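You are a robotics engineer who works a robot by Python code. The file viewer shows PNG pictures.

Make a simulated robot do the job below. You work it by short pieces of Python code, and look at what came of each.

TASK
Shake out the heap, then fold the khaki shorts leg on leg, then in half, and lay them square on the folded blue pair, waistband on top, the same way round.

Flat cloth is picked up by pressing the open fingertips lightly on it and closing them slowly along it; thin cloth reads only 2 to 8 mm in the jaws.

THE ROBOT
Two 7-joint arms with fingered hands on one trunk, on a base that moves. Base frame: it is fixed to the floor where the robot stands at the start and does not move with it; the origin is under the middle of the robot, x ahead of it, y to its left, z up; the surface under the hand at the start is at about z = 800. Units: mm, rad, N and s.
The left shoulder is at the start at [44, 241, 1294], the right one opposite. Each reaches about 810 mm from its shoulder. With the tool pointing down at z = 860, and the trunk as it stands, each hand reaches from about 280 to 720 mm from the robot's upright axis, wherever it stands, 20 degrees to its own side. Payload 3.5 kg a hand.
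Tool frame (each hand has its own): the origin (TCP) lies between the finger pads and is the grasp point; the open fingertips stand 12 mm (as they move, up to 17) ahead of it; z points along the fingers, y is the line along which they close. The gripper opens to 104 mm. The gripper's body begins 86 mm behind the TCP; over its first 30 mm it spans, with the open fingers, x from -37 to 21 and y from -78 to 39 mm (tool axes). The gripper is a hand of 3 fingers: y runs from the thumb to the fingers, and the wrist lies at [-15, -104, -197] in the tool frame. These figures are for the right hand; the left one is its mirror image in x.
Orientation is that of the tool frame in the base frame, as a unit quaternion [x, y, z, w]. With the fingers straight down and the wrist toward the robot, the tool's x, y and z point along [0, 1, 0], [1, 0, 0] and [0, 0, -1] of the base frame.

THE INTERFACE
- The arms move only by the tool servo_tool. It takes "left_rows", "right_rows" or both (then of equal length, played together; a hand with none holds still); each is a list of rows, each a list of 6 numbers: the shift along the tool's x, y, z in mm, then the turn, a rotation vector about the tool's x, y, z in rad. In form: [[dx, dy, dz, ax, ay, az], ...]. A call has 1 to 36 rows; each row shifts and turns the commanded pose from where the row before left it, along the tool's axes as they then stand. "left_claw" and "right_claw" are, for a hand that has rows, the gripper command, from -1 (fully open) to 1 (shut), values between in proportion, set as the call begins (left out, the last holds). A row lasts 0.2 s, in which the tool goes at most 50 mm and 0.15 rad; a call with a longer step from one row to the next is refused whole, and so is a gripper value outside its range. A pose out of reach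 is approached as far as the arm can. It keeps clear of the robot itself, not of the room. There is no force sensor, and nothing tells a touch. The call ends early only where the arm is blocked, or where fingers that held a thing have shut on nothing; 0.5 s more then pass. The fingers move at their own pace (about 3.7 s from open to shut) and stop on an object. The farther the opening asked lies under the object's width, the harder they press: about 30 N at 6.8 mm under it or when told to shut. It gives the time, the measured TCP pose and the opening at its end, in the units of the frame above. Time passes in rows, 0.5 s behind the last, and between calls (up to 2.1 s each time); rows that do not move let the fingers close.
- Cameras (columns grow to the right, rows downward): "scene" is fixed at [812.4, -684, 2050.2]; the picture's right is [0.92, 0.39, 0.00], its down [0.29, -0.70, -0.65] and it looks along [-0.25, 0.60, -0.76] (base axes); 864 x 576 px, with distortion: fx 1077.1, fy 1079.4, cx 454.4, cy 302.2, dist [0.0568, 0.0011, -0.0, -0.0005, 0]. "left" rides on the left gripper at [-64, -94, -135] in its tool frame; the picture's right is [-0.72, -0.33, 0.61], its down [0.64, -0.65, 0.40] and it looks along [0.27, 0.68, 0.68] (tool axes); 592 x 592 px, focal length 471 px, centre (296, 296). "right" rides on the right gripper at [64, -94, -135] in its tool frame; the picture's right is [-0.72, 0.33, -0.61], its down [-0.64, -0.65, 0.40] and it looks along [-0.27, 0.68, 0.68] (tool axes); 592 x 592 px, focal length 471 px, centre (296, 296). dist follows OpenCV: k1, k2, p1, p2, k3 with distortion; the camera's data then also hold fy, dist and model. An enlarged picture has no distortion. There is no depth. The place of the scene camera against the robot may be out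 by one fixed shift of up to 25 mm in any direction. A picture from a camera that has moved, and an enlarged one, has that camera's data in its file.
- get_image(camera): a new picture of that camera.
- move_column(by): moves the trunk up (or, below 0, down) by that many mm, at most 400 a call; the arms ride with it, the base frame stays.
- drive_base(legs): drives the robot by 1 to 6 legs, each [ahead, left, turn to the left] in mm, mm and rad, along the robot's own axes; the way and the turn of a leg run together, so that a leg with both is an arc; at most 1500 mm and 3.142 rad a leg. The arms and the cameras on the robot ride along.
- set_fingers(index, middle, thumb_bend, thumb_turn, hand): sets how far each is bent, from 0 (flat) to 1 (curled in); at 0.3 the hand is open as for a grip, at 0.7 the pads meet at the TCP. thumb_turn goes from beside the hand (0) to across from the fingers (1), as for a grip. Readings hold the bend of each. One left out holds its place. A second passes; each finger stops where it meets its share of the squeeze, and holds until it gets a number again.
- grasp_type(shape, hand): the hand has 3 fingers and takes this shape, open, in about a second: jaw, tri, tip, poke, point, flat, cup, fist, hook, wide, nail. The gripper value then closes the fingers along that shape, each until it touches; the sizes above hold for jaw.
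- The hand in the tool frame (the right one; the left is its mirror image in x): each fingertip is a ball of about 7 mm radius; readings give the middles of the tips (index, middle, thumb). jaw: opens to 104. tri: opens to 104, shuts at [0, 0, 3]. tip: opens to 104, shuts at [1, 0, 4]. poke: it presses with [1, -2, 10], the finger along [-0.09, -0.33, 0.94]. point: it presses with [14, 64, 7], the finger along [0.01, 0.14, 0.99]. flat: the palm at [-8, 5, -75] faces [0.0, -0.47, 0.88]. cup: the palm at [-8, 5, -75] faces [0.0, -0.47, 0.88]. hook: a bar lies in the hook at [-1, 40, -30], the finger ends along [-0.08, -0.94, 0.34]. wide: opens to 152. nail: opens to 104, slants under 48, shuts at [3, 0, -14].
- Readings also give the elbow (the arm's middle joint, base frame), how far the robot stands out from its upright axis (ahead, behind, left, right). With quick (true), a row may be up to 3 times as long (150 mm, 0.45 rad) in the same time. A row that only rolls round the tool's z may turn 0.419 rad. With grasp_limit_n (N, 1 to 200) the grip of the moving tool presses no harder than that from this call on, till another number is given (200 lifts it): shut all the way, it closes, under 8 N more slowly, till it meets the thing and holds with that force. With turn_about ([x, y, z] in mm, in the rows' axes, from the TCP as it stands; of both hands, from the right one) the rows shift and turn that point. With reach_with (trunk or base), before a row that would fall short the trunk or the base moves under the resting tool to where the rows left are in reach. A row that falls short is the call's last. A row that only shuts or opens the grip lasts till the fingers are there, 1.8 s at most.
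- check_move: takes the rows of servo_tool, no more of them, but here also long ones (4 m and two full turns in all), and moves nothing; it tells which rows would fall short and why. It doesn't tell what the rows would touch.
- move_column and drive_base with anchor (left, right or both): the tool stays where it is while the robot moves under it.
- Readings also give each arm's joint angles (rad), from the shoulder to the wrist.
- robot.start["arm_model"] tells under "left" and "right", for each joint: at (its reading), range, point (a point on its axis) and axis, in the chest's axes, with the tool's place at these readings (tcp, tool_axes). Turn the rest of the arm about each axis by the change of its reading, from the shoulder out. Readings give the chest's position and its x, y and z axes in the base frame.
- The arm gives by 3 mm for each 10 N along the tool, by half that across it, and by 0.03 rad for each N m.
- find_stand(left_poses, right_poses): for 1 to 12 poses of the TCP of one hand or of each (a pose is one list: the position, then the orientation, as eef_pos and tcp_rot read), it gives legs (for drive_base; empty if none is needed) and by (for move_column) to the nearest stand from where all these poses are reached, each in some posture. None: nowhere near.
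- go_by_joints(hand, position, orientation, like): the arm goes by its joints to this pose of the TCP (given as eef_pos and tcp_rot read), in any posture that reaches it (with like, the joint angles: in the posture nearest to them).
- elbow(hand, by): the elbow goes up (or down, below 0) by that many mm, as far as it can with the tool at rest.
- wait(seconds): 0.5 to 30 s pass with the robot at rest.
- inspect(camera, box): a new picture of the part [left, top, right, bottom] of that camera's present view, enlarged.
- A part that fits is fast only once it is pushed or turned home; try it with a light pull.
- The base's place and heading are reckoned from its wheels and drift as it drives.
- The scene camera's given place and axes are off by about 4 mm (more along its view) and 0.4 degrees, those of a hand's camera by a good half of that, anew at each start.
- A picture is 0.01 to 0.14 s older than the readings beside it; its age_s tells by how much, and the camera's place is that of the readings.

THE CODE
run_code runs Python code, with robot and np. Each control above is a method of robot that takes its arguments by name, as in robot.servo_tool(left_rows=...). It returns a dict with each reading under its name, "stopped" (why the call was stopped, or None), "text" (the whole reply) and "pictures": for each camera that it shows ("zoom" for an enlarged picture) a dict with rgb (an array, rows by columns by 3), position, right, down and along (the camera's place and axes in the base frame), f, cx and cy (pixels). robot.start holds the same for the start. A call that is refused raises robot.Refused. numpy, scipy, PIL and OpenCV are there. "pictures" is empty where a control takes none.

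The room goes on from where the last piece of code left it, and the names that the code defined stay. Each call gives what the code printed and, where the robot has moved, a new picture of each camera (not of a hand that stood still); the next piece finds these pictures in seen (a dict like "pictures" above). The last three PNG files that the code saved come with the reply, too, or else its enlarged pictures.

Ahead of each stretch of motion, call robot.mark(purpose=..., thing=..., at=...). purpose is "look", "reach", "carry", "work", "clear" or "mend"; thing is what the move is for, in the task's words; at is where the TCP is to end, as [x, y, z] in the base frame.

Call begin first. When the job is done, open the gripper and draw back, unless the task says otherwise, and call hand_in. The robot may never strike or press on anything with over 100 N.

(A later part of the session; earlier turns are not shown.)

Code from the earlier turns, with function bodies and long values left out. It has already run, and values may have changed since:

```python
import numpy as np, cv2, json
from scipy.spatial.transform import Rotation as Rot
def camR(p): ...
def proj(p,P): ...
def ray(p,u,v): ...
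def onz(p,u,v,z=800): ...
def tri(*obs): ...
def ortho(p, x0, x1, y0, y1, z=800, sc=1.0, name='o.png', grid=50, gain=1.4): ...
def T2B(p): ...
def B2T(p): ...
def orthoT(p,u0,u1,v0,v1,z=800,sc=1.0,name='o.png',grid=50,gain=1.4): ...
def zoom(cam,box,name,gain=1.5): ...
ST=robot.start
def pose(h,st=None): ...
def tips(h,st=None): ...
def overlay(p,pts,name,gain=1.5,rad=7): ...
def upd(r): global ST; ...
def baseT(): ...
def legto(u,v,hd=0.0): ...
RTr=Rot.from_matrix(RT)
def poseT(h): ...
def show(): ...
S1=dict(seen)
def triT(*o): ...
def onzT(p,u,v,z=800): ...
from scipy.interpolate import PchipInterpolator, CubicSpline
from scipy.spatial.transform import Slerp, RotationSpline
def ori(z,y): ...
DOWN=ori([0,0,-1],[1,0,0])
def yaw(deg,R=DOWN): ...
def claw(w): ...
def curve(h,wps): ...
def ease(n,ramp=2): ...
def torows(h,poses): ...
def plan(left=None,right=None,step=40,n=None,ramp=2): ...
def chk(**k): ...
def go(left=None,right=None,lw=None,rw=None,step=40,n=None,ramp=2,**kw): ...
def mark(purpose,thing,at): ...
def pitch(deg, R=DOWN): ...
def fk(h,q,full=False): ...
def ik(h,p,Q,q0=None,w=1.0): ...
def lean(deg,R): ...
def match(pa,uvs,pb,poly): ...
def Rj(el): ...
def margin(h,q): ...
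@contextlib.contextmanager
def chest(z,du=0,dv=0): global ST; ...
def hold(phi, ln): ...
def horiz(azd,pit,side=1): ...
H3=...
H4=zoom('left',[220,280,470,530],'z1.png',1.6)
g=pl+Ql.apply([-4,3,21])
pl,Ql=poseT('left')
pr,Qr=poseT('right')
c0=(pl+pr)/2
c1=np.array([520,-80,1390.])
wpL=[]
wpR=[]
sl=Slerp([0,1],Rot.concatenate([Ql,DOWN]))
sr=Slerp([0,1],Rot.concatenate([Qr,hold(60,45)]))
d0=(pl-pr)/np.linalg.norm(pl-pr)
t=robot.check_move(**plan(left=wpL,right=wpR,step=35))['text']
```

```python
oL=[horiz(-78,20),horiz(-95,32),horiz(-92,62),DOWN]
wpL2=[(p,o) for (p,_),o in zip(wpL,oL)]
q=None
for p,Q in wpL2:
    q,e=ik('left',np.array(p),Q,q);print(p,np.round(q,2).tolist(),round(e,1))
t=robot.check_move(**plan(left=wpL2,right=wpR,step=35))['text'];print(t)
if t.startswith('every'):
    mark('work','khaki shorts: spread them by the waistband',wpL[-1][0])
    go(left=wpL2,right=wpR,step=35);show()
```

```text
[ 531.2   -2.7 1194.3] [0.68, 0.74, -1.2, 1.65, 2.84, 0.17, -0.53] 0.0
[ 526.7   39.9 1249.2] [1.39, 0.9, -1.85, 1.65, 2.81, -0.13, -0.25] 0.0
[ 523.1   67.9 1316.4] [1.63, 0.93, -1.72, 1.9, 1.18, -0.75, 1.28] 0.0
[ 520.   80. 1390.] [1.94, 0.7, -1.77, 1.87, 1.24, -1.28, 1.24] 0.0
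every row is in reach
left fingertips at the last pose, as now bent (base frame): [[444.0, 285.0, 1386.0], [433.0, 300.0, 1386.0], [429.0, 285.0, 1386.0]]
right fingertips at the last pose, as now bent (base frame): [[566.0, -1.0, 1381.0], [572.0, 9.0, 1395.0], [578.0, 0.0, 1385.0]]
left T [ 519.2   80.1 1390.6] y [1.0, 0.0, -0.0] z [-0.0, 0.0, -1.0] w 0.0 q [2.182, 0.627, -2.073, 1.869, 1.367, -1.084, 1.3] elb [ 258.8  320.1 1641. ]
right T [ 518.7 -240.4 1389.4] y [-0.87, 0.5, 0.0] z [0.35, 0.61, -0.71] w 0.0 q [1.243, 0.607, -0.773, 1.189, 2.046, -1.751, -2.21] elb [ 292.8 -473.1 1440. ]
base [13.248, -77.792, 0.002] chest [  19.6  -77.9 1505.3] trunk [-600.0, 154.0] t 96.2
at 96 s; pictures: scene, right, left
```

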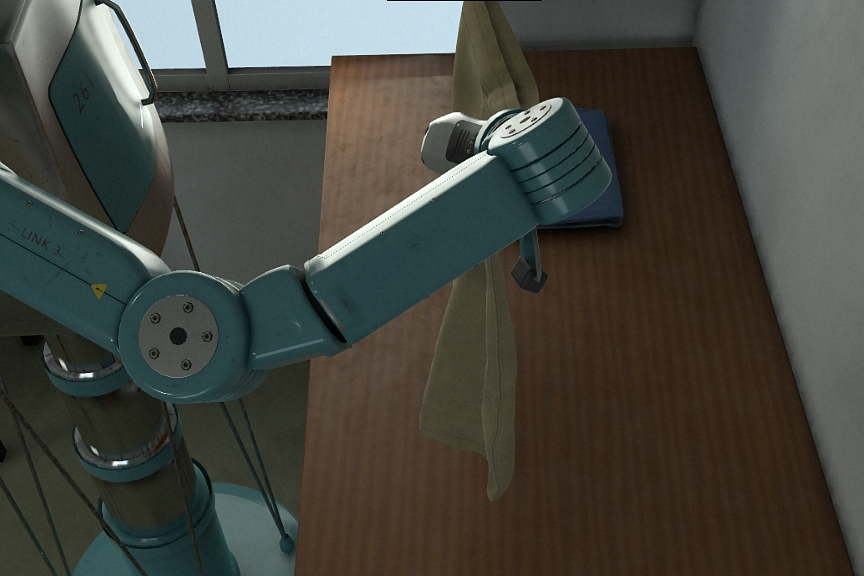

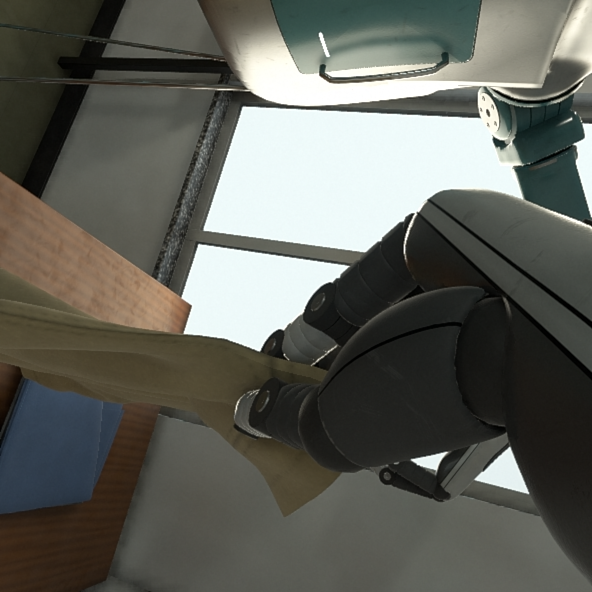

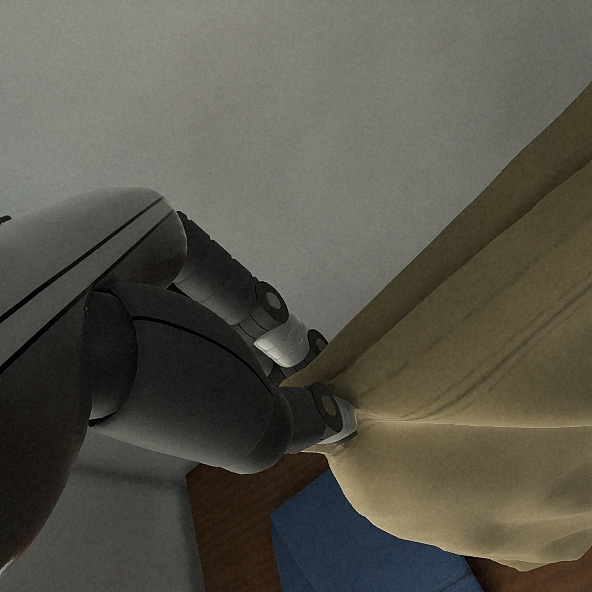

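```python
def onv(p,u,v,vv):
    o,d=ray(p,u,v);o=B2T(o);d=B2T(d);return o+d*(vv-o[1])/d[1]
print('chest 1295:')
for uv in[(197,200),(209,300),(200,360),(180,410),(150,445),(160,470),(165,540),(297,520)]: print(uv,onv(S1['scene'],*uv,-77))
print('cables',[onv(S1['scene'],*uv,-77) for uv in[(213,322),(243,420)]], onzT(S1['scene'],287,544,250),onzT(S1['scene'],287,544,150))
I1=zoom('scene',[380,0,640,520],'z1.png',1.9)
I2=zoom('left',[270,80,592,592],'z2.png',1.6)
I3=zoom('right',[0,220,380,592],'z3.png',1.6)
```

```text
chest 1295:
(197, 200) [ 195.6  -77.  1207.6]
(209, 300) [ 179.6  -77.  1037.6]
(200, 360) [147.3 -77.  917.9]
(180, 410) [100.1 -77.  806.2]
(150, 445) [ 41.  -77.  721.6]
(160, 470) [ 41.6 -77.  653.8]
(165, 540) [  6.9 -77.  441.4]
(297, 520) [228.1 -77.  490.4]
cables [array([177.3, -77. , 995. ]), array([182.9, -77. , 777. ])] [178.3  10.6 250. ] [163.2  64.6 150. ]
at 100 s; pictures: z1.png, z2.png, z3.png
```

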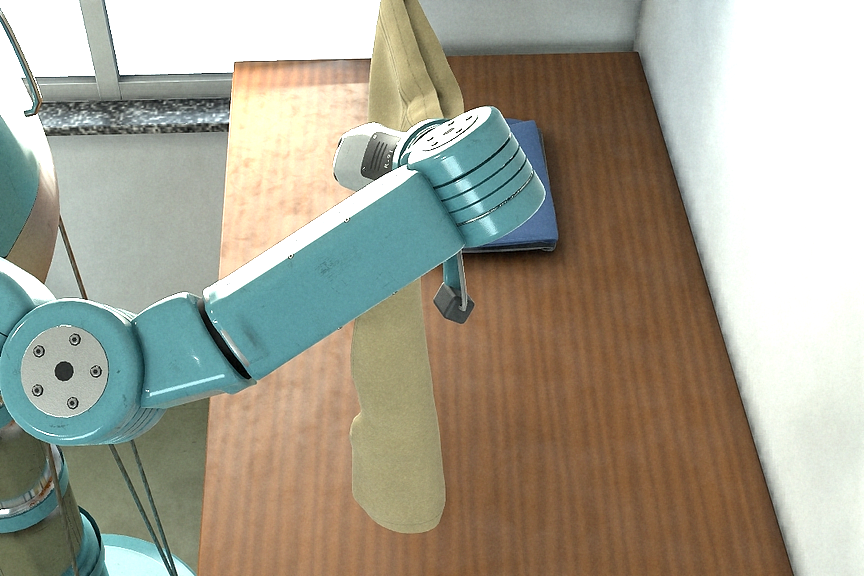

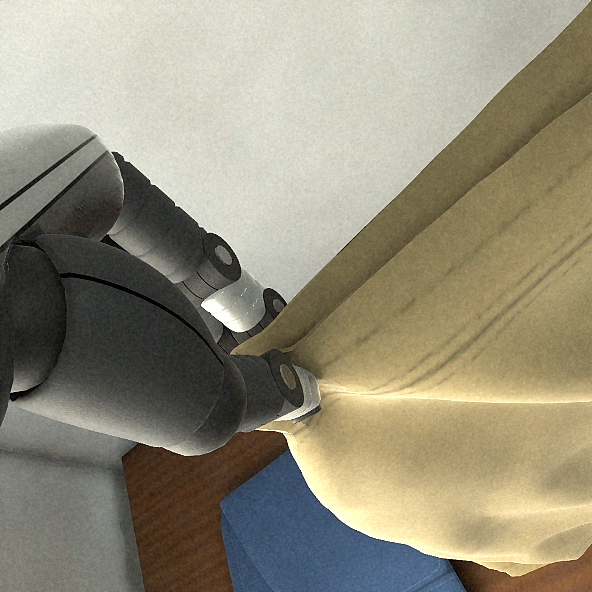

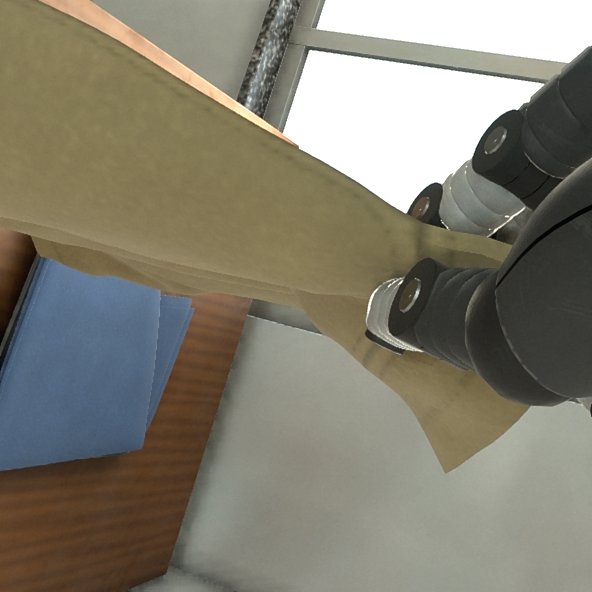

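```python
def shift_rows(h,ds):
    p,R=poseT(h);return [[float(a) for a in R.inv().apply(d)]+[0,0,0] for d in ds]
d=np.array([35,0,95.]);z0=np.zeros(3)
seq=[d,z0,-d,z0]*3
a=dict(left_rows=shift_rows('left',seq),right_rows=shift_rows('right',seq))
t=robot.check_move(**a)['text'];print(t)
if t.startswith('every'):
    mark('work','khaki shorts: shake out',poseT('left')[0])
    upd(robot.servo_tool(**a,quick=True));show()
```

```text
every row is in reach
left fingertips at the last pose, as now bent (base frame): [[444.0, 285.0, 1386.0], [433.0, 300.0, 1386.0], [430.0, 286.0, 1386.0]]
right fingertips at the last pose, as now bent (base frame): [[566.0, -1.0, 1381.0], [572.0, 9.0, 1395.0], [577.0, 0.0, 1386.0]]
left T [ 519.    79.8 1390.4] y [1.0, 0.0, -0.0] z [-0.0, 0.0, -1.0] w 0.0 q [2.192, 0.62, -2.089, 1.871, 1.37, -1.07, 1.306] elb [ 258.3  319.2 1645. ]
right T [ 518.3 -239.6 1390.1] y [-0.87, 0.5, 0.0] z [0.35, 0.61, -0.71] w 0.0 q [1.251, 0.614, -0.796, 1.19, 2.059, -1.74, -2.213] elb [ 292.4 -474.  1443. ]
base [13.248, -77.792, 0.002] chest [  19.5  -77.8 1506.2] trunk [-600.0, 154.0] t 106.4
at 107 s; pictures: scene
```

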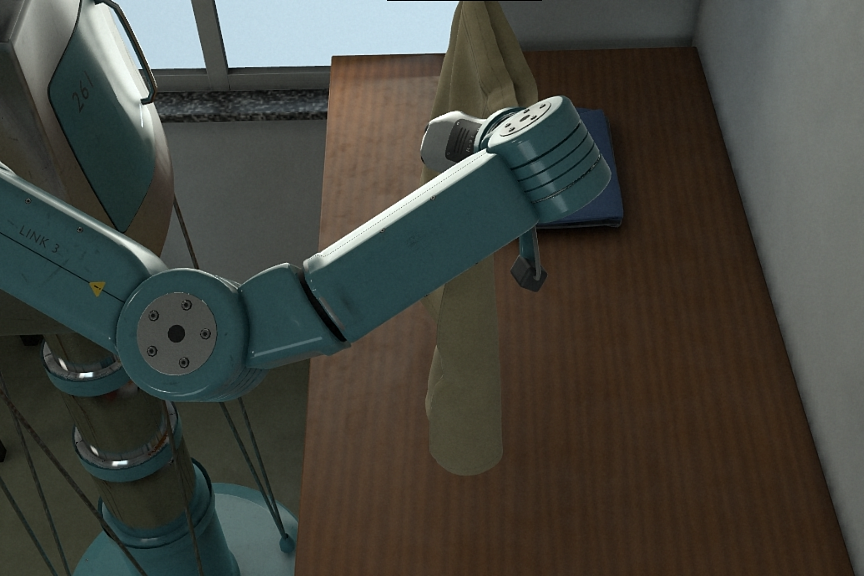

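```python
def pq(p,Q): return [float(x) for x in T2B(p)]+[float(x) for x in (RTr*Q).as_quat()]
J1=zoom('scene',[380,0,640,520],'z1.png',1.9)
J2=zoom('left',[270,80,592,592],'z2.png',1.6)
J3=zoom('right',[0,220,380,592],'z3.png',1.6)
Lend=([750,95,828],pitch(15));Rend=([725,-225,828],lean(15,yaw(60)))
r=robot.find_stand(left_poses=[pq([320,95,1280],DOWN),pq(*Lend)],right_poses=[pq([320,-225,1260],hold(45,35)),pq(*Rend)]);print(r['text'])
for z in(1300,1250,1200,1150):
    with chest(z):
        print(z,[ (np.round(x[0],2).tolist(),round(x[1],1)) for x in (ik('left',*Lend,q0=[.6,.2,-.5,1.2,.1,-1.2,.5]),ik('right',*Rend,q0=[.6,.2,-.5,1.2,1,-1.2,-.5]))])
        print('   ',[ (np.round(x[0],2).tolist(),round(x[1],1)) for x in (ik('left',[330,95,1280],DOWN),ik('right',[330,-225,1260],hold(45,35)))])
```

```text
legs: [[75.0, 0.0, 0.0]]
by: -400.0
1300 [([1.02, -0.05, -0.4, 0.2, -0.14, -0.24, 0.54], 37.2), ([1.07, 0.04, -0.5, 0.2, 1.32, -0.64, -1.6], 54.9)]
    [([2.7, 0.91, -1.83, 2.46, 1.79, -1.43, 1.5], 0.0), ([1.32, 1.06, -0.67, 2.24, 2.25, -1.38, -1.29], 0.0)]
1250 [([1.11, -0.04, -0.5, 0.2, 0.06, -0.32, 0.45], 9.5), ([1.16, 0.04, -0.45, 0.2, 1.22, -0.73, -1.53], 31.1)]
    [([2.77, 0.89, -1.75, 2.33, 1.92, -1.52, 1.4], 0.0), ([1.5, 0.99, -0.66, 2.15, 2.32, -1.45, -1.19], 0.0)]
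1200 [([1.02, 0.06, -0.5, 0.65, 0.1, -0.64, 0.42], 0.0), ([1.25, 0.04, -0.41, 0.2, 1.14, -0.83, -1.45], 10.8)]
    [([2.83, 0.85, -1.68, 2.17, 2.01, -1.61, 1.3], 0.0), ([1.68, 0.92, -0.67, 2.04, 2.38, -1.52, -1.11], 0.0)]
1150 [([1.0, 0.11, -0.48, 0.91, 0.12, -0.85, 0.41], 0.0), ([1.22, 0.12, -0.46, 0.51, 1.05, -0.98, -1.2], 0.0)]
    [([2.88, 0.79, -1.64, 1.99, 2.06, -1.71, 1.22], 0.0), ([1.86, 0.85, -0.69, 1.9, 2.43, -1.6, -1.05], 0.0)]
at 111 s; pictures: scene, z1.png, z2.png, z3.png
```

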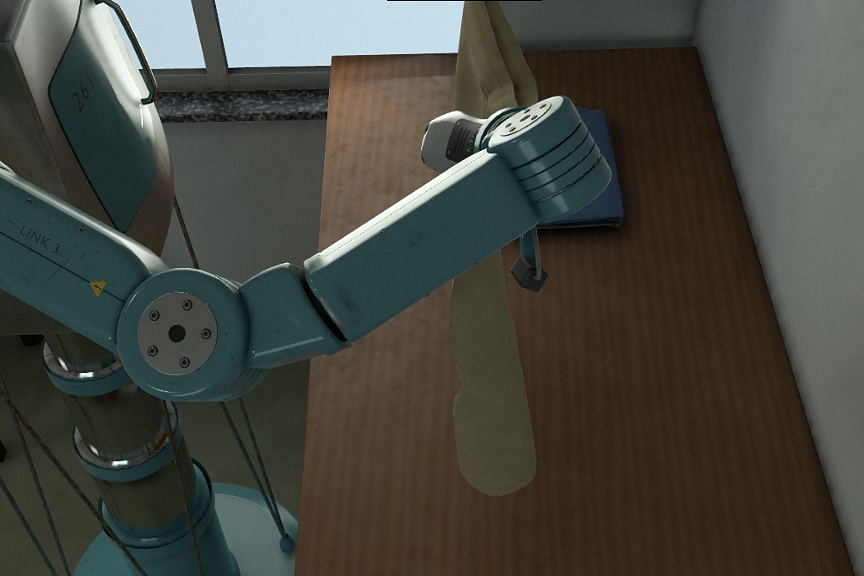

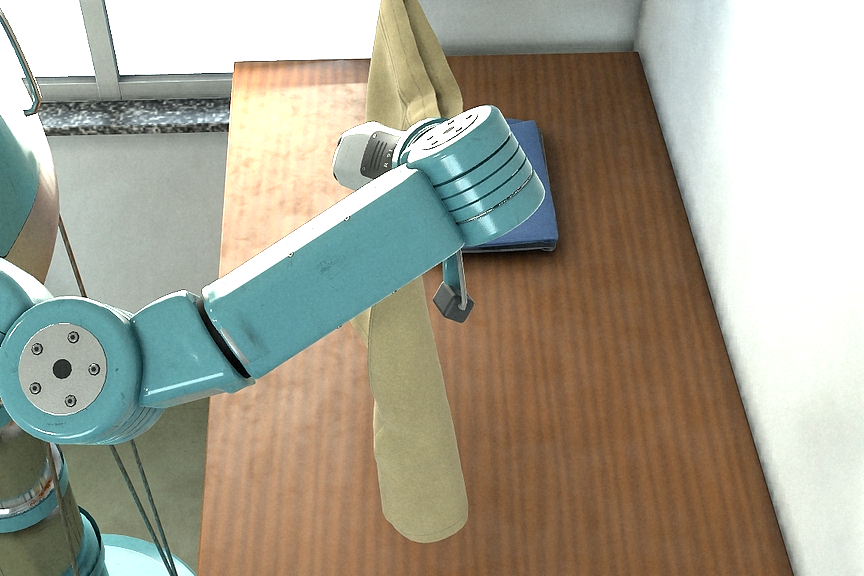

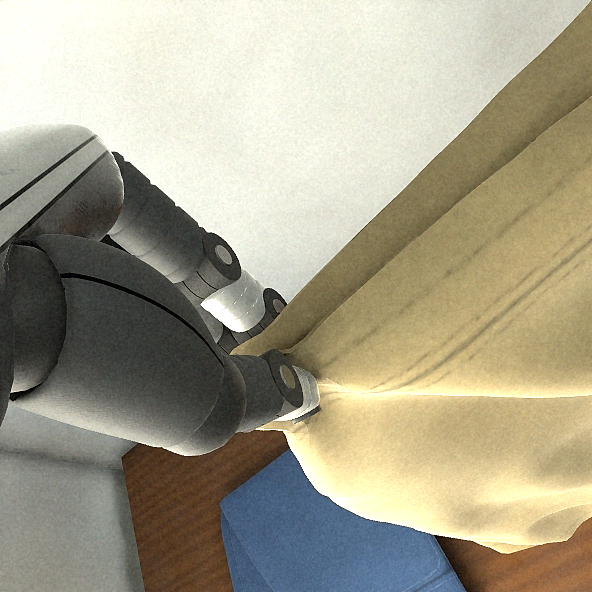

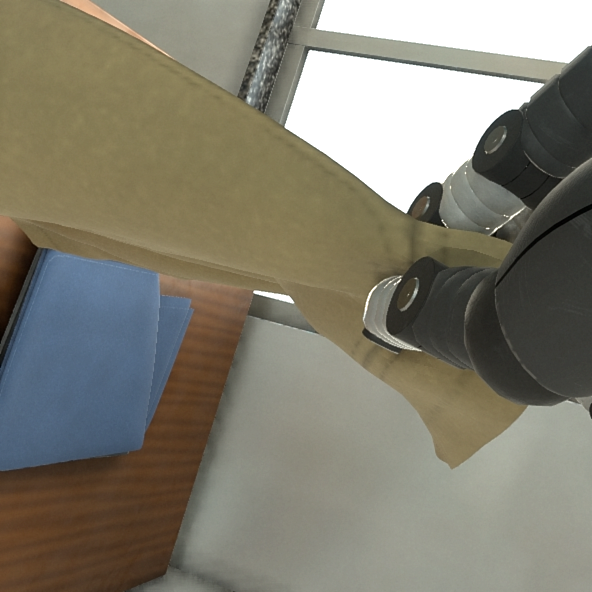

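```python
mark('carry','khaki shorts: lay them flat on the table',[750,95,828])
upd(robot.move_column(by=-80))
upd(robot.move_column(by=-250,anchor='both'));show()
```

```text
left T [ 519.4   80.1 1310.3] y [1.0, 0.0, 0.0] z [0.0, 0.0, -1.0] w 0.0 q [2.218, 0.482, -1.087, 1.463, 1.379, -1.963, 0.906] elb [ 330.2  281.6 1318. ]
right T [ 519.1 -239.6 1310.3] y [-0.87, 0.5, 0.0] z [0.35, 0.61, -0.71] w 0.0 q [1.939, 0.471, -0.682, 0.948, 2.183, -2.014, -1.796] elb [ 359.7 -437.8 1254. ]
base [13.248, -77.792, 0.002] chest [  72.7  -77.3 1176.3] trunk [-270.0, 484.0] t 117.3
at 117 s; pictures: scene, right, left
```

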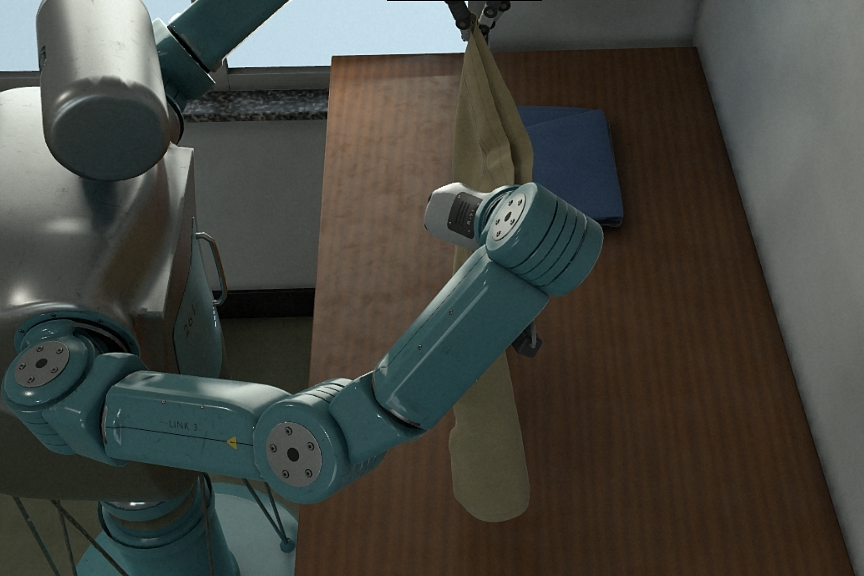

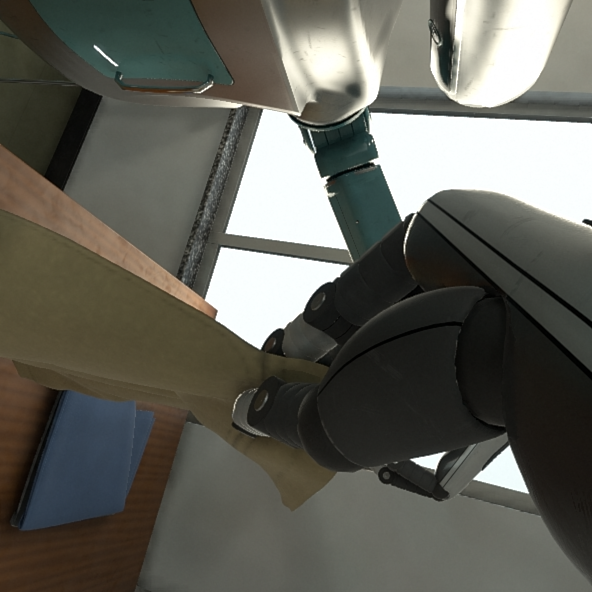

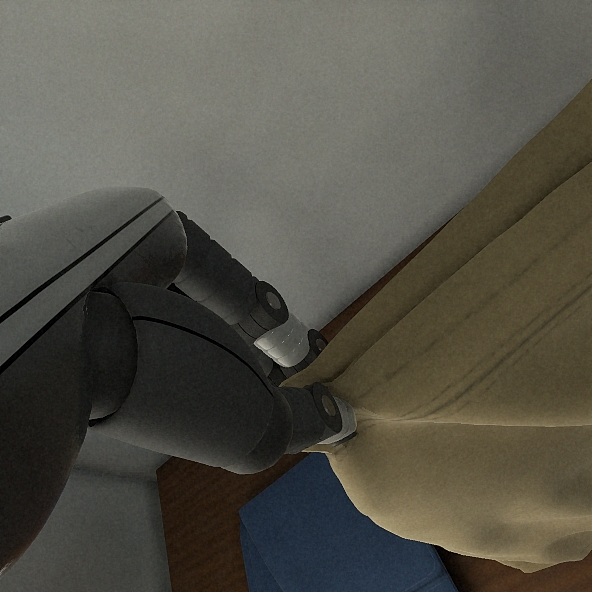

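```python
vl,vr=93,-226
path=[(420,1305),(318,1290),(365,1235),(450,1150),(550,1050),(650,950),(725,878)]
oL=[DOWN,DOWN,DOWN,DOWN,pitch(5),pitch(10),pitch(15)]
oR=[hold(52,42),hold(45,38),hold(42,35),hold(35,30),hold(20,22),lean(14,yaw(85)),lean(15,yaw(72))]
du=[0,0,-3,-8,-14,-18,-22];dz=[-8,-20,-18,-14,-10,-6,-3]
wpL=[([u,vl,z],o) for (u,z),o in zip(path,oL)]
wpR=[([u+a,vr,z+b],o) for (u,z),o,a,b in zip(path,oR,du,dz)]
endL=[([772,vl,828],pitch(20))];endR=[([748,vr,828],lean(18,yaw(65)))]
def plan2(wl,wr,step=35,ramp=2,n=None):
    # both hands share one parameter so that they stay in step
    out={};C={}
    for h,w in(('left',wl),('right',wr)):
        p0,R0=poseT(h);C[h]=(np.array([p0]+[np.array(x[0],float) for x in w]),[R0]+[x[1] for x in w])
    d=np.max([[max(np.linalg.norm(P[i+1]-P[i]),(Rs[i].inv()*Rs[i+1]).magnitude()*280,1e-3) for i in range(len(P)-1)] for P,Rs in C.values()],0)
    s=np.r_[0,np.cumsum(d)];n=n or int(np.ceil(s[-1]/step))+ramp
    while True:
        ss=np.clip(ease(n,ramp)*s[-1],0,s[-1])
        for h,(P,Rs) in C.items():
            f=PchipInterpolator(s,P);g=Slerp(s,Rot.concatenate(Rs));out[h+'_rows']=torows(h,[(f(x),g(x)) for x in ss])
        a=np.array([r for v in out.values() for r in v])
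        if np.linalg.norm(a[:,:3],axis=1).max()<49.5 and np.linalg.norm(a[:,3:],axis=1).max()<0.148: return out
        n+=1
def run(a,lw=None,rw=None,**kw):
    N=len(next(iter(a.values())))
    if lw is not None: kw['left_claw']=claw(lw)
    if rw is not None: kw['right_claw']=claw(rw)
    for i in range(0,N,36):
        r=upd(robot.servo_tool(**{k:v[i:i+36] for k,v in a.items()},**kw))
        if r.get('stopped'): break
    return r
def ok(a):
    t=robot.check_move(**{k:v[:36] for k,v in a.items()})['text'];print(t.split('\nleft fingertips')[0].split('\nright fingertips')[0]);return t.startswith('every')
a=plan2(wpL+endL,wpR+endR,step=32);print(len(a['left_rows']));ok(a)
```

```text
29
right hand would fall short: row 29 (row 29: the arm is stretched; short by 9.0 mm and 0.017 rad; the last pose is in reach with the trunk moved by -100.0 mm; with reach_with the robot looks for a place from which the rows are in reach)
at 120 s; pictures: scene
```

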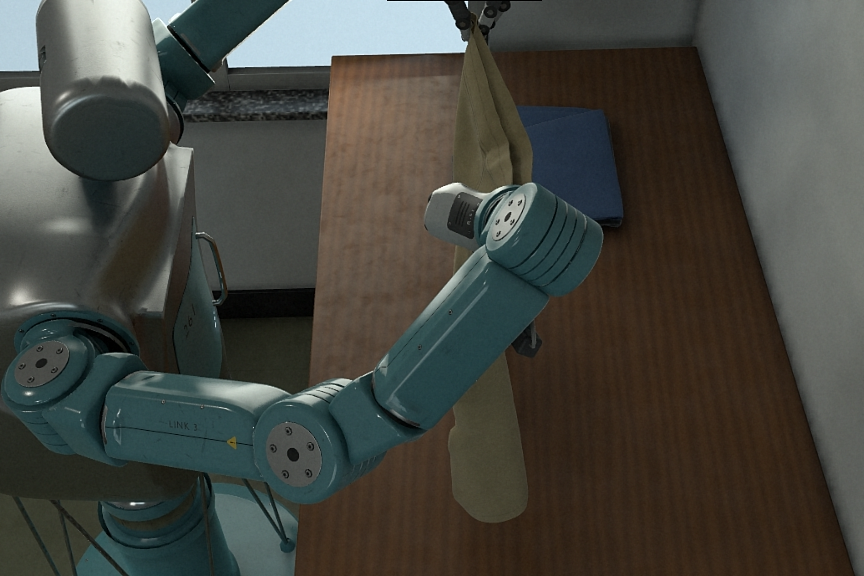

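```python
wpR[-1]=(wpR[-1][0],lean(20,yaw(68)));wpR[-2]=(wpR[-2][0],lean(18,yaw(82)))
a=plan2(wpL,wpR,step=32)
if ok(a):
    run(a);show()
```

```text
every row is in reach
left T [723.7  91.4 876.8] y [0.97, -0.0, 0.26] z [0.26, -0.01, -0.97] w 0.0 q [1.592, 0.476, -1.805, 1.267, 0.611, -0.773, 1.335] elb [ 368.4  278.3 1128. ]
right T [ 701.7 -224.5  874.9] y [0.35, 0.93, 0.13] z [0.34, 0.0, -0.94] w 0.0 q [1.253, 0.466, -1.044, 1.044, 1.454, -0.85, -0.983] elb [ 351.4 -429.6 1057. ]
base [13.248, -77.792, 0.002] chest [  72.7  -77.2 1174.9] trunk [-270.0, 484.0] t 128.8
at 129 s; pictures: scene, right, left
```

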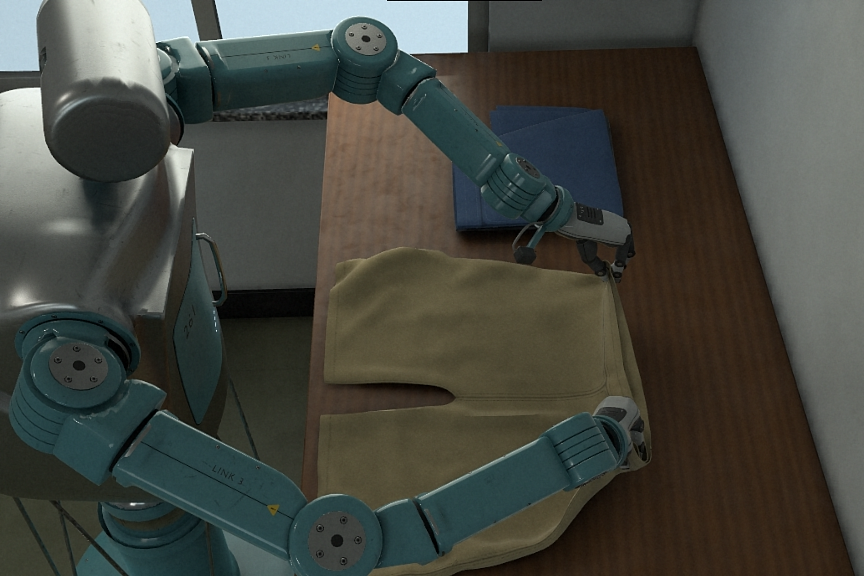

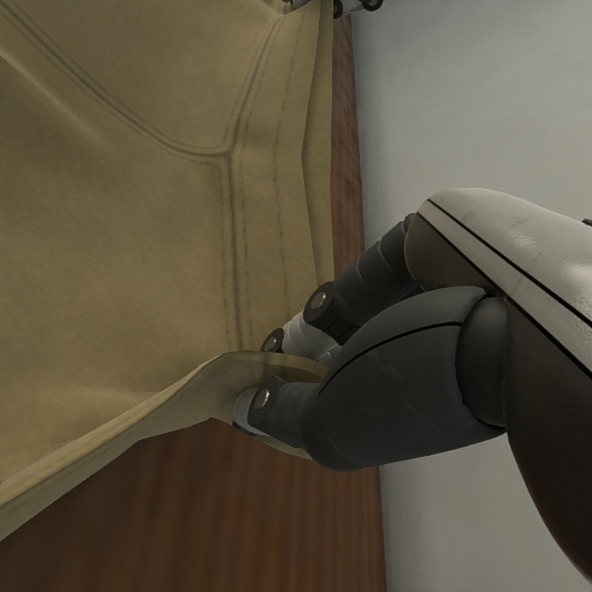

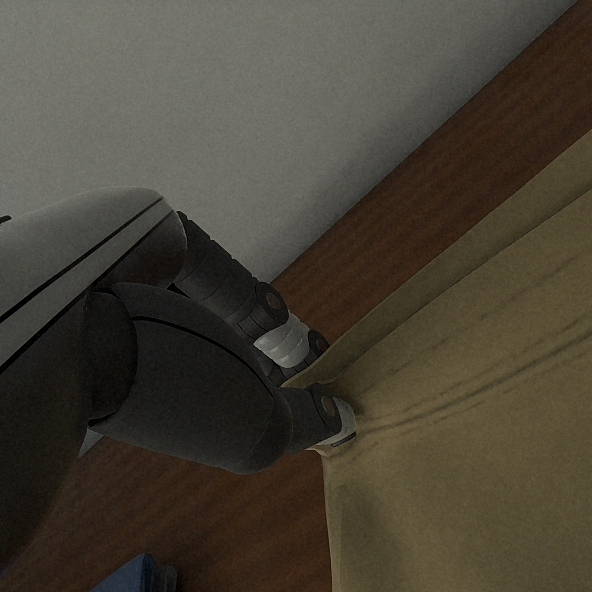

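```python
K0=zoom('scene',[310,225,530,370],'z1.png',1.8)
K1=zoom('scene',[300,230,680,576],'z2.png',1.8)
orthoT(seen['scene'],250,900,-450,350,z=803,sc=1.2,name='z3.png',gain=1.7)
```

```text
at 129 s; pictures: z1.png, z2.png, z3.png
```

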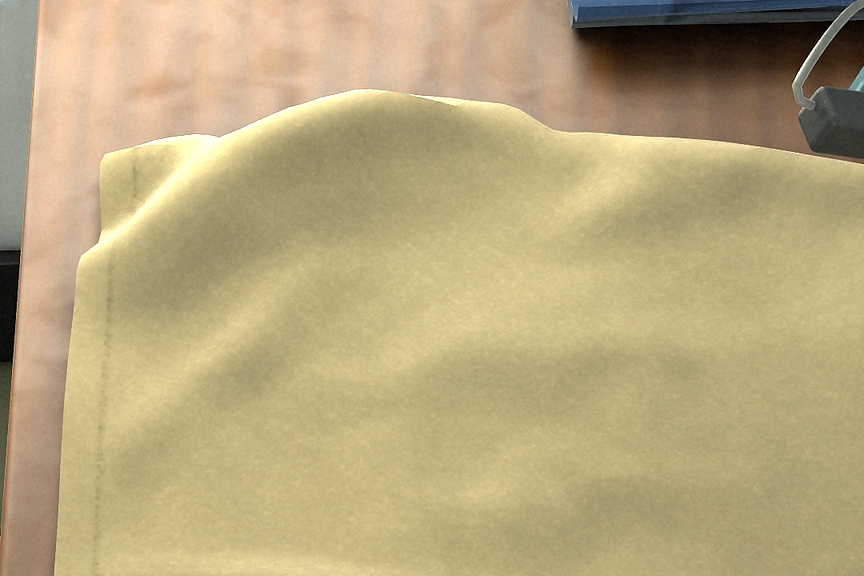

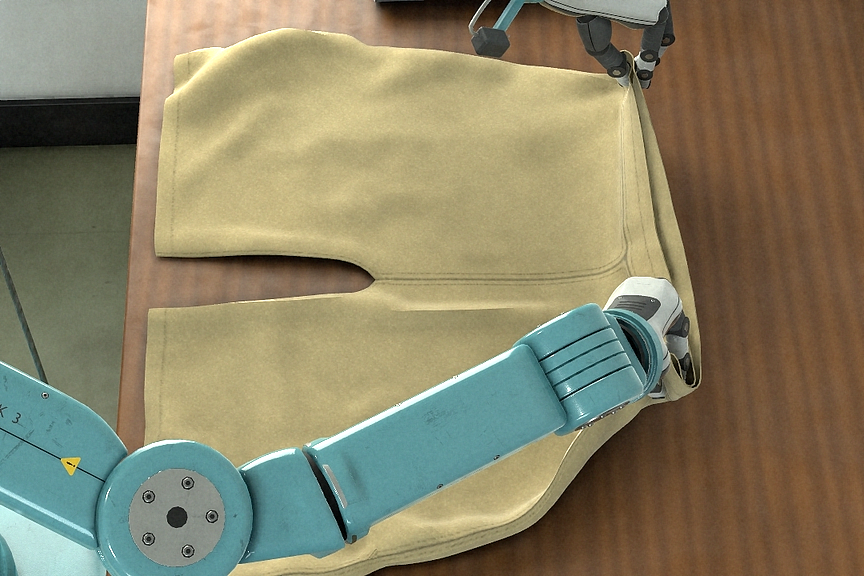

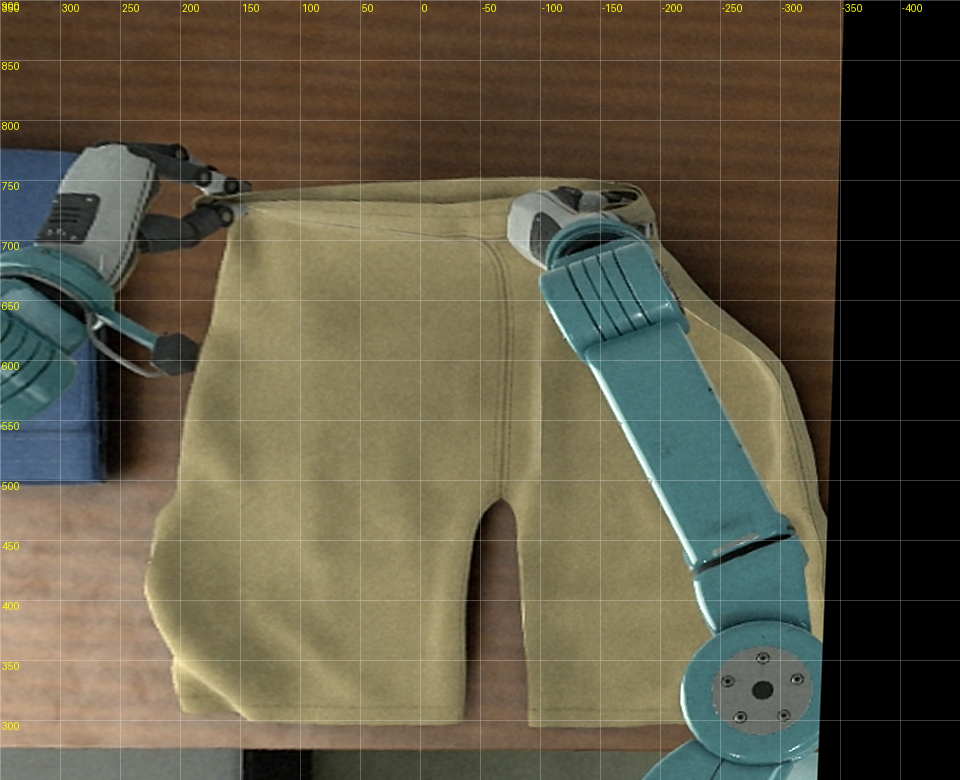

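```python
wl=[([755,94,842],pitch(18)),([768,95,822],pitch(20))];wr=[([728,-227,842],lean(22,yaw(62))),([742,-228,823],lean(24,yaw(58)))]
a=plan2(wl,wr,step=16)
if ok(a):
    run(a);show()
```

```text
every row is in reach
left T [767.7  92.2 823.5] y [0.94, 0.0, 0.34] z [0.34, 0.0, -0.94] w 0.0 q [1.435, 0.297, -1.77, 0.86, 0.438, -0.557, 1.386] elb [ 374.   226.2 1081. ]
right T [ 741.6 -225.4  823.7] y [0.49, 0.85, 0.22] z [0.4, 0.0, -0.92] w 0.0 q [1.19, 0.316, -0.979, 0.75, 1.461, -0.627, -1.101] elb [ 355.5 -387.4 1036. ]
base [13.248, -77.792, 0.002] chest [  72.6  -77.3 1174.9] trunk [-270.0, 484.0] t 130.6
at 131 s; pictures: scene, right, left
```

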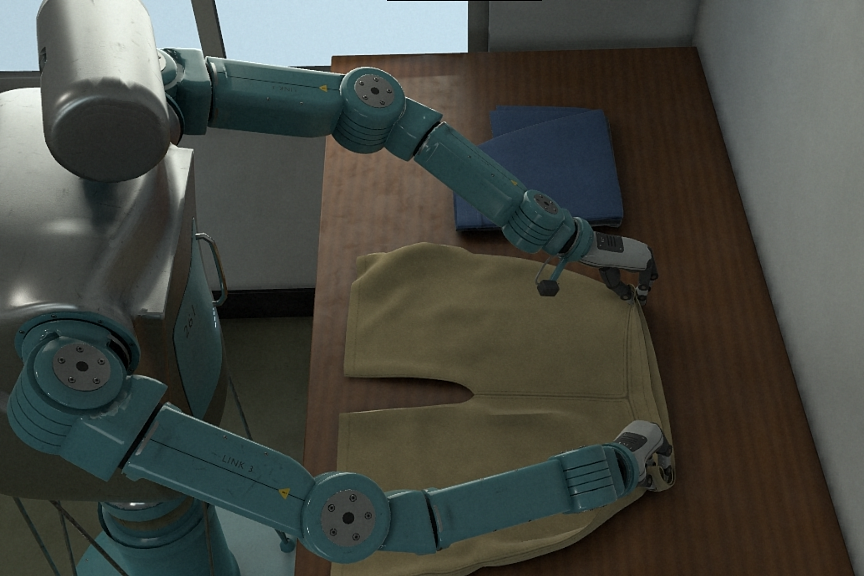

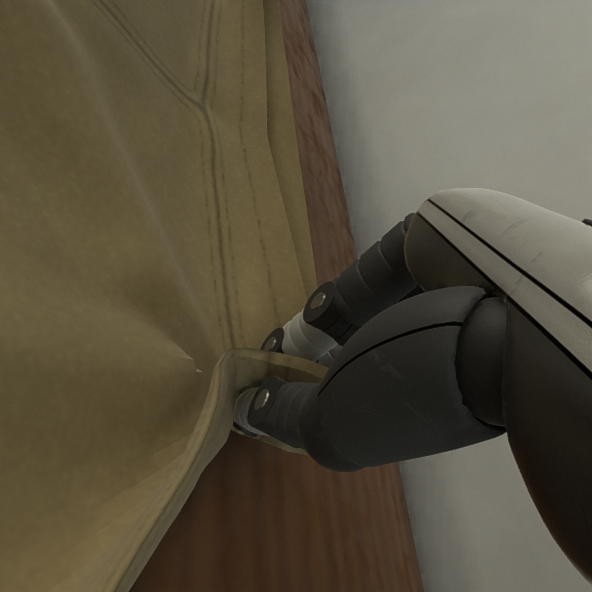

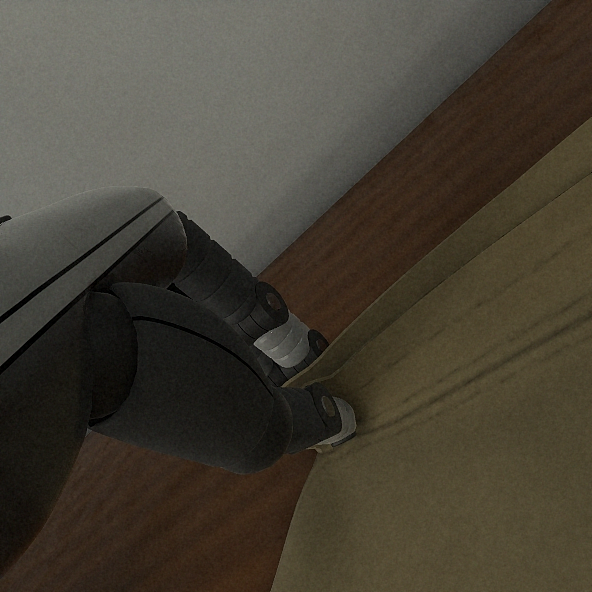

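```python
mark('clear','khaki shorts: let go of the waistband',[768,92,900])
pl,Ql=poseT('left');pr,Qr=poseT('right')
a=dict(left_rows=shift_rows('left',[[0,0,0],[0,0,1],[0,0,2],[0,0,2],[0,0,2],[0,0,3]]),right_rows=shift_rows('right',[[0,0,0],[0,0,0],[0,0,1],[0,0,2],[0,0,2],[0,0,3]]))
run(a,lw=40,rw=40)
wl=[(pl+[-8,3,60],Ql),([640,150,940],pitch(10)),([440,240,960],yaw(-30))]
wr=[(pr+[-8,-6,60],Qr),([620,-330,950],lean(10,yaw(65))),([420,-430,960],yaw(70))]
a=plan2(wl,wr,step=38)
if ok(a):
    mark('reach','khaki shorts, outer corners of the hems',[440,240,960])
    run(a,lw=50,rw=50);show()
```

```text
every row is in reach
left T [439.9 241.1 959.6] y [0.86, -0.5, 0.0] z [0.0, -0.0, -1.0] w 48.7 q [1.958, 1.546, -1.869, 2.253, 1.398, -0.881, 0.225] elb [ 125.8  464.  1172. ]
right T [ 420.1 -430.3  959.5] y [0.34, 0.94, -0.0] z [0.0, -0.0, -1.0] w 49.8 q [1.054, 1.539, -0.937, 1.953, 2.04, -1.119, -0.937] elb [ 131.4 -617.8 1165. ]
base [13.248, -77.792, 0.002] chest [  72.9  -77.3 1175.6] trunk [-270.0, 484.0] t 136.3
at 136 s; pictures: scene, right, left
```

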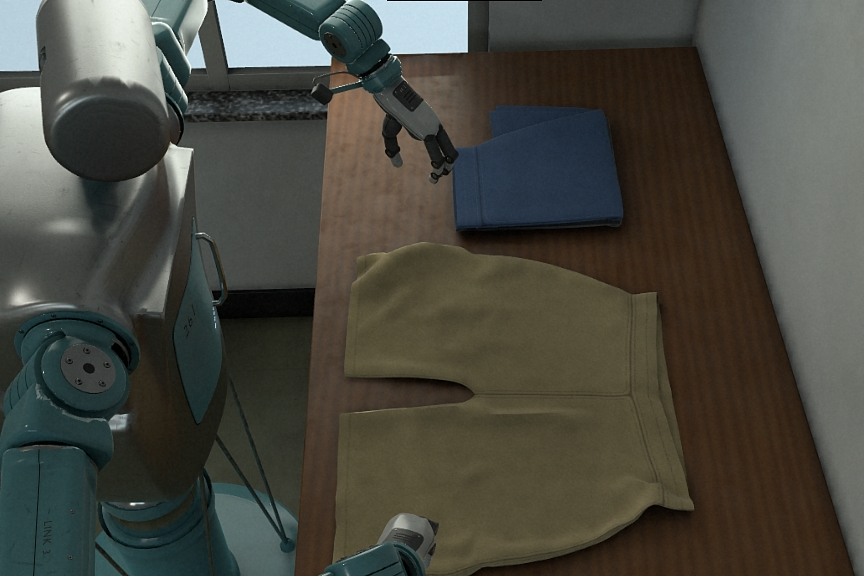

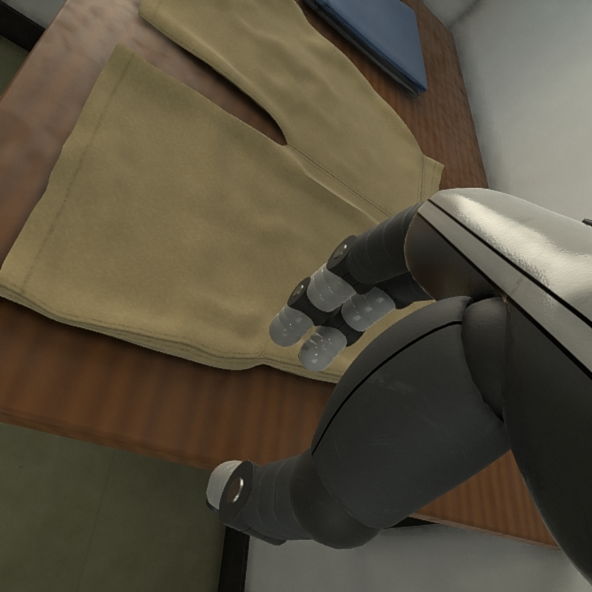

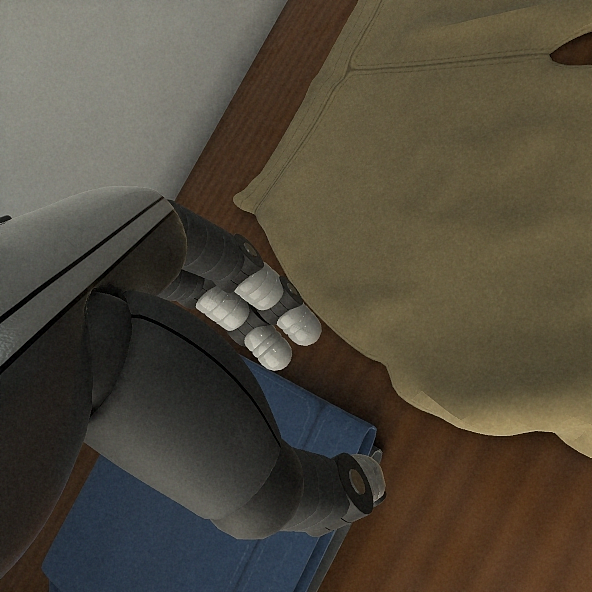

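```python
S6=dict(seen)
M1=zoom('scene',[320,230,720,576],'z1.png',1.6)
M2=zoom('left',[370,290,592,512],'z2.png',1.6)
orthoT(S6['scene'],250,900,-450,350,z=805,sc=1.2,name='z3.png',gain=1.7)
s=S6['scene']
for n,uv in dict(wbL=(656,292),wbR=(694,511),T=(630,396),wbC=(666,395),crotch=(474,394),hemLo=(358,257),hemLi=(345,376),hemRi=(341,413)).items(): print(n,onzT(s,*uv,805))
print('R cam',[onzT(S6['right'],*uv,805) for uv in[(0,272),(0,295),(118,44),(286,145),(230,368)]])
print('crotch',triT((s,474,394),(S6['right'],287,145),(S6['left'],550,56)))
print('hemRi',triT((s,341,413),(S6['right'],118,44)))
print('wbL',triT((s,656,292),(S6['left'],234,200),(S6['right'],444,166)))
print('T',triT((s,631,396),(S6['left'],350,68)))
```

```text
wbL [800.1 117.5 805. ]
wbR [ 789.  -260.6  805. ]
T [732.4 -75.6 805. ]
wbC [783.5 -75.6 805. ]
crotch [511.8 -64.3 805. ]
hemLo [341.4 207.6 805. ]
hemLi [327.9 -25.7 805. ]
hemRi [324.3 -89.9 805. ]
R cam [array([ 320.3, -345.4,  805. ]), array([ 325.5, -359.2,  805. ]), array([321.7, -95.9, 805. ]), array([506. , -79.8, 805. ]), array([ 479.8, -353.2,  805. ])]
crotch (array([512. , -64.1, 798.7]), [3.5, 3.2, 1.2])
hemRi (array([322.4, -83.1, 795.6]), [0.9, 0.9])
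wbL (array([798.8, 106. , 813.8]), [3.3, 0.4, 3.1])
T (array([732.3, -77.7, 806. ]), [1.6, 1.6])
at 136 s; pictures: z1.png, z2.png, z3.png
```

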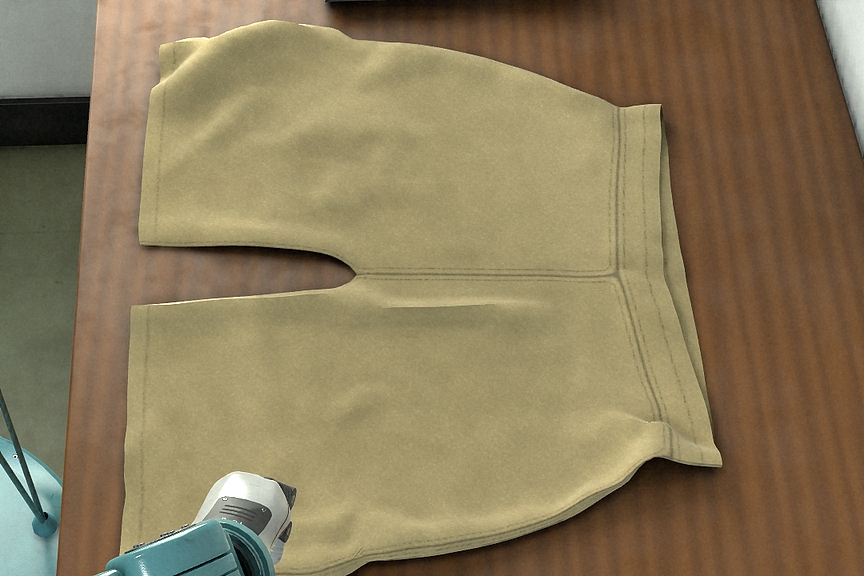

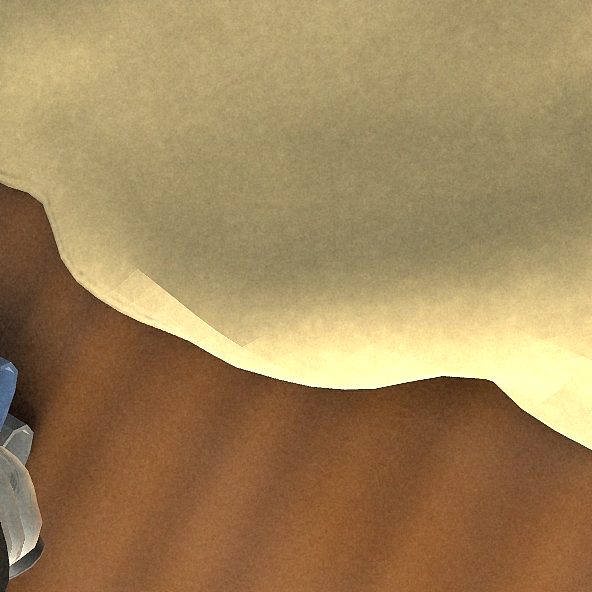

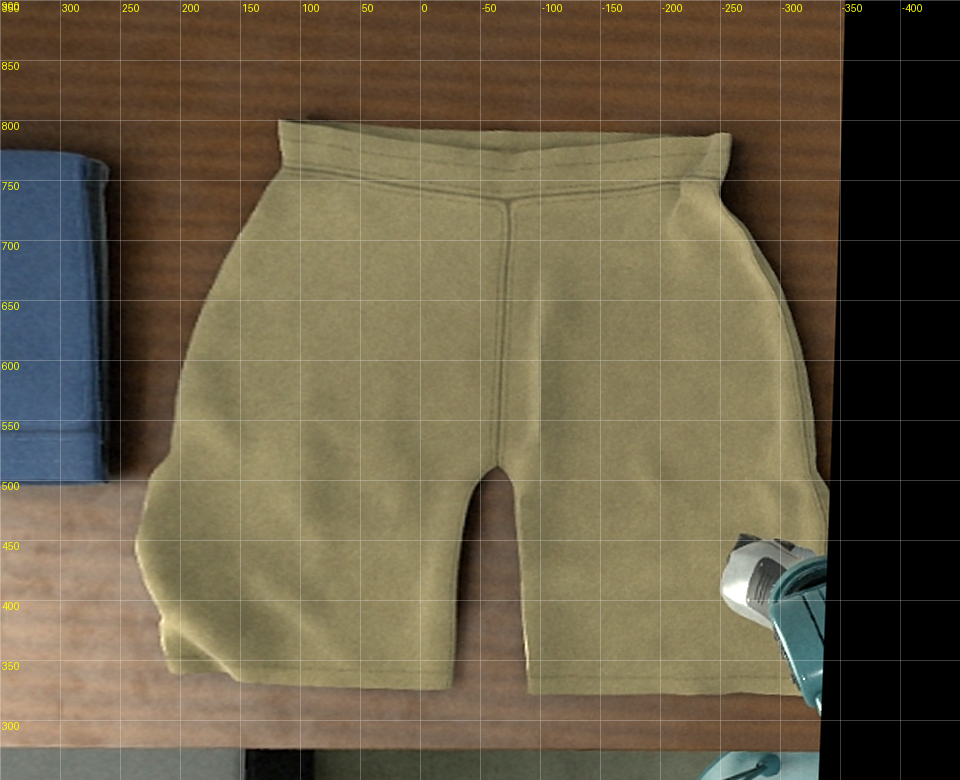

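```python
QL=yaw(-80)
a=plan(left=[([358,208,865],QL)],step=35)
if ok(plan(left=[([358,208,865],QL),([358,205,812],QL),([345,240,860],QL)])):
    mark('reach','khaki shorts, left hem corner',[358,208,865])
    run(a,lw=50);show()
    N1=zoom('left',[250,230,592,572],'z1.png',1.6)
    N2=zoom('scene',[330,215,500,325],'z2.png',1.6)
```

```text
every row is in reach
left T [358.1 208.3 865.3] y [0.17, -0.98, -0.0] z [-0.01, 0.0, -1.0] w 48.7 q [1.719, 1.491, -1.974, 2.164, 1.899, -0.796, -0.997] elb [ 140.2  461.7 1161. ]
right T [ 420.4 -430.2  959.8] y [0.34, 0.94, -0.0] z [0.0, -0.0, -1.0] w 49.8 q [1.056, 1.536, -0.937, 1.951, 2.039, -1.121, -0.935] elb [ 132.3 -618.2 1165. ]
base [13.248, -77.792, 0.002] chest [  72.7  -77.2 1175.6] trunk [-270.0, 484.0] t 138.6
at 139 s; pictures: scene, left, z1.png, z2.png
```

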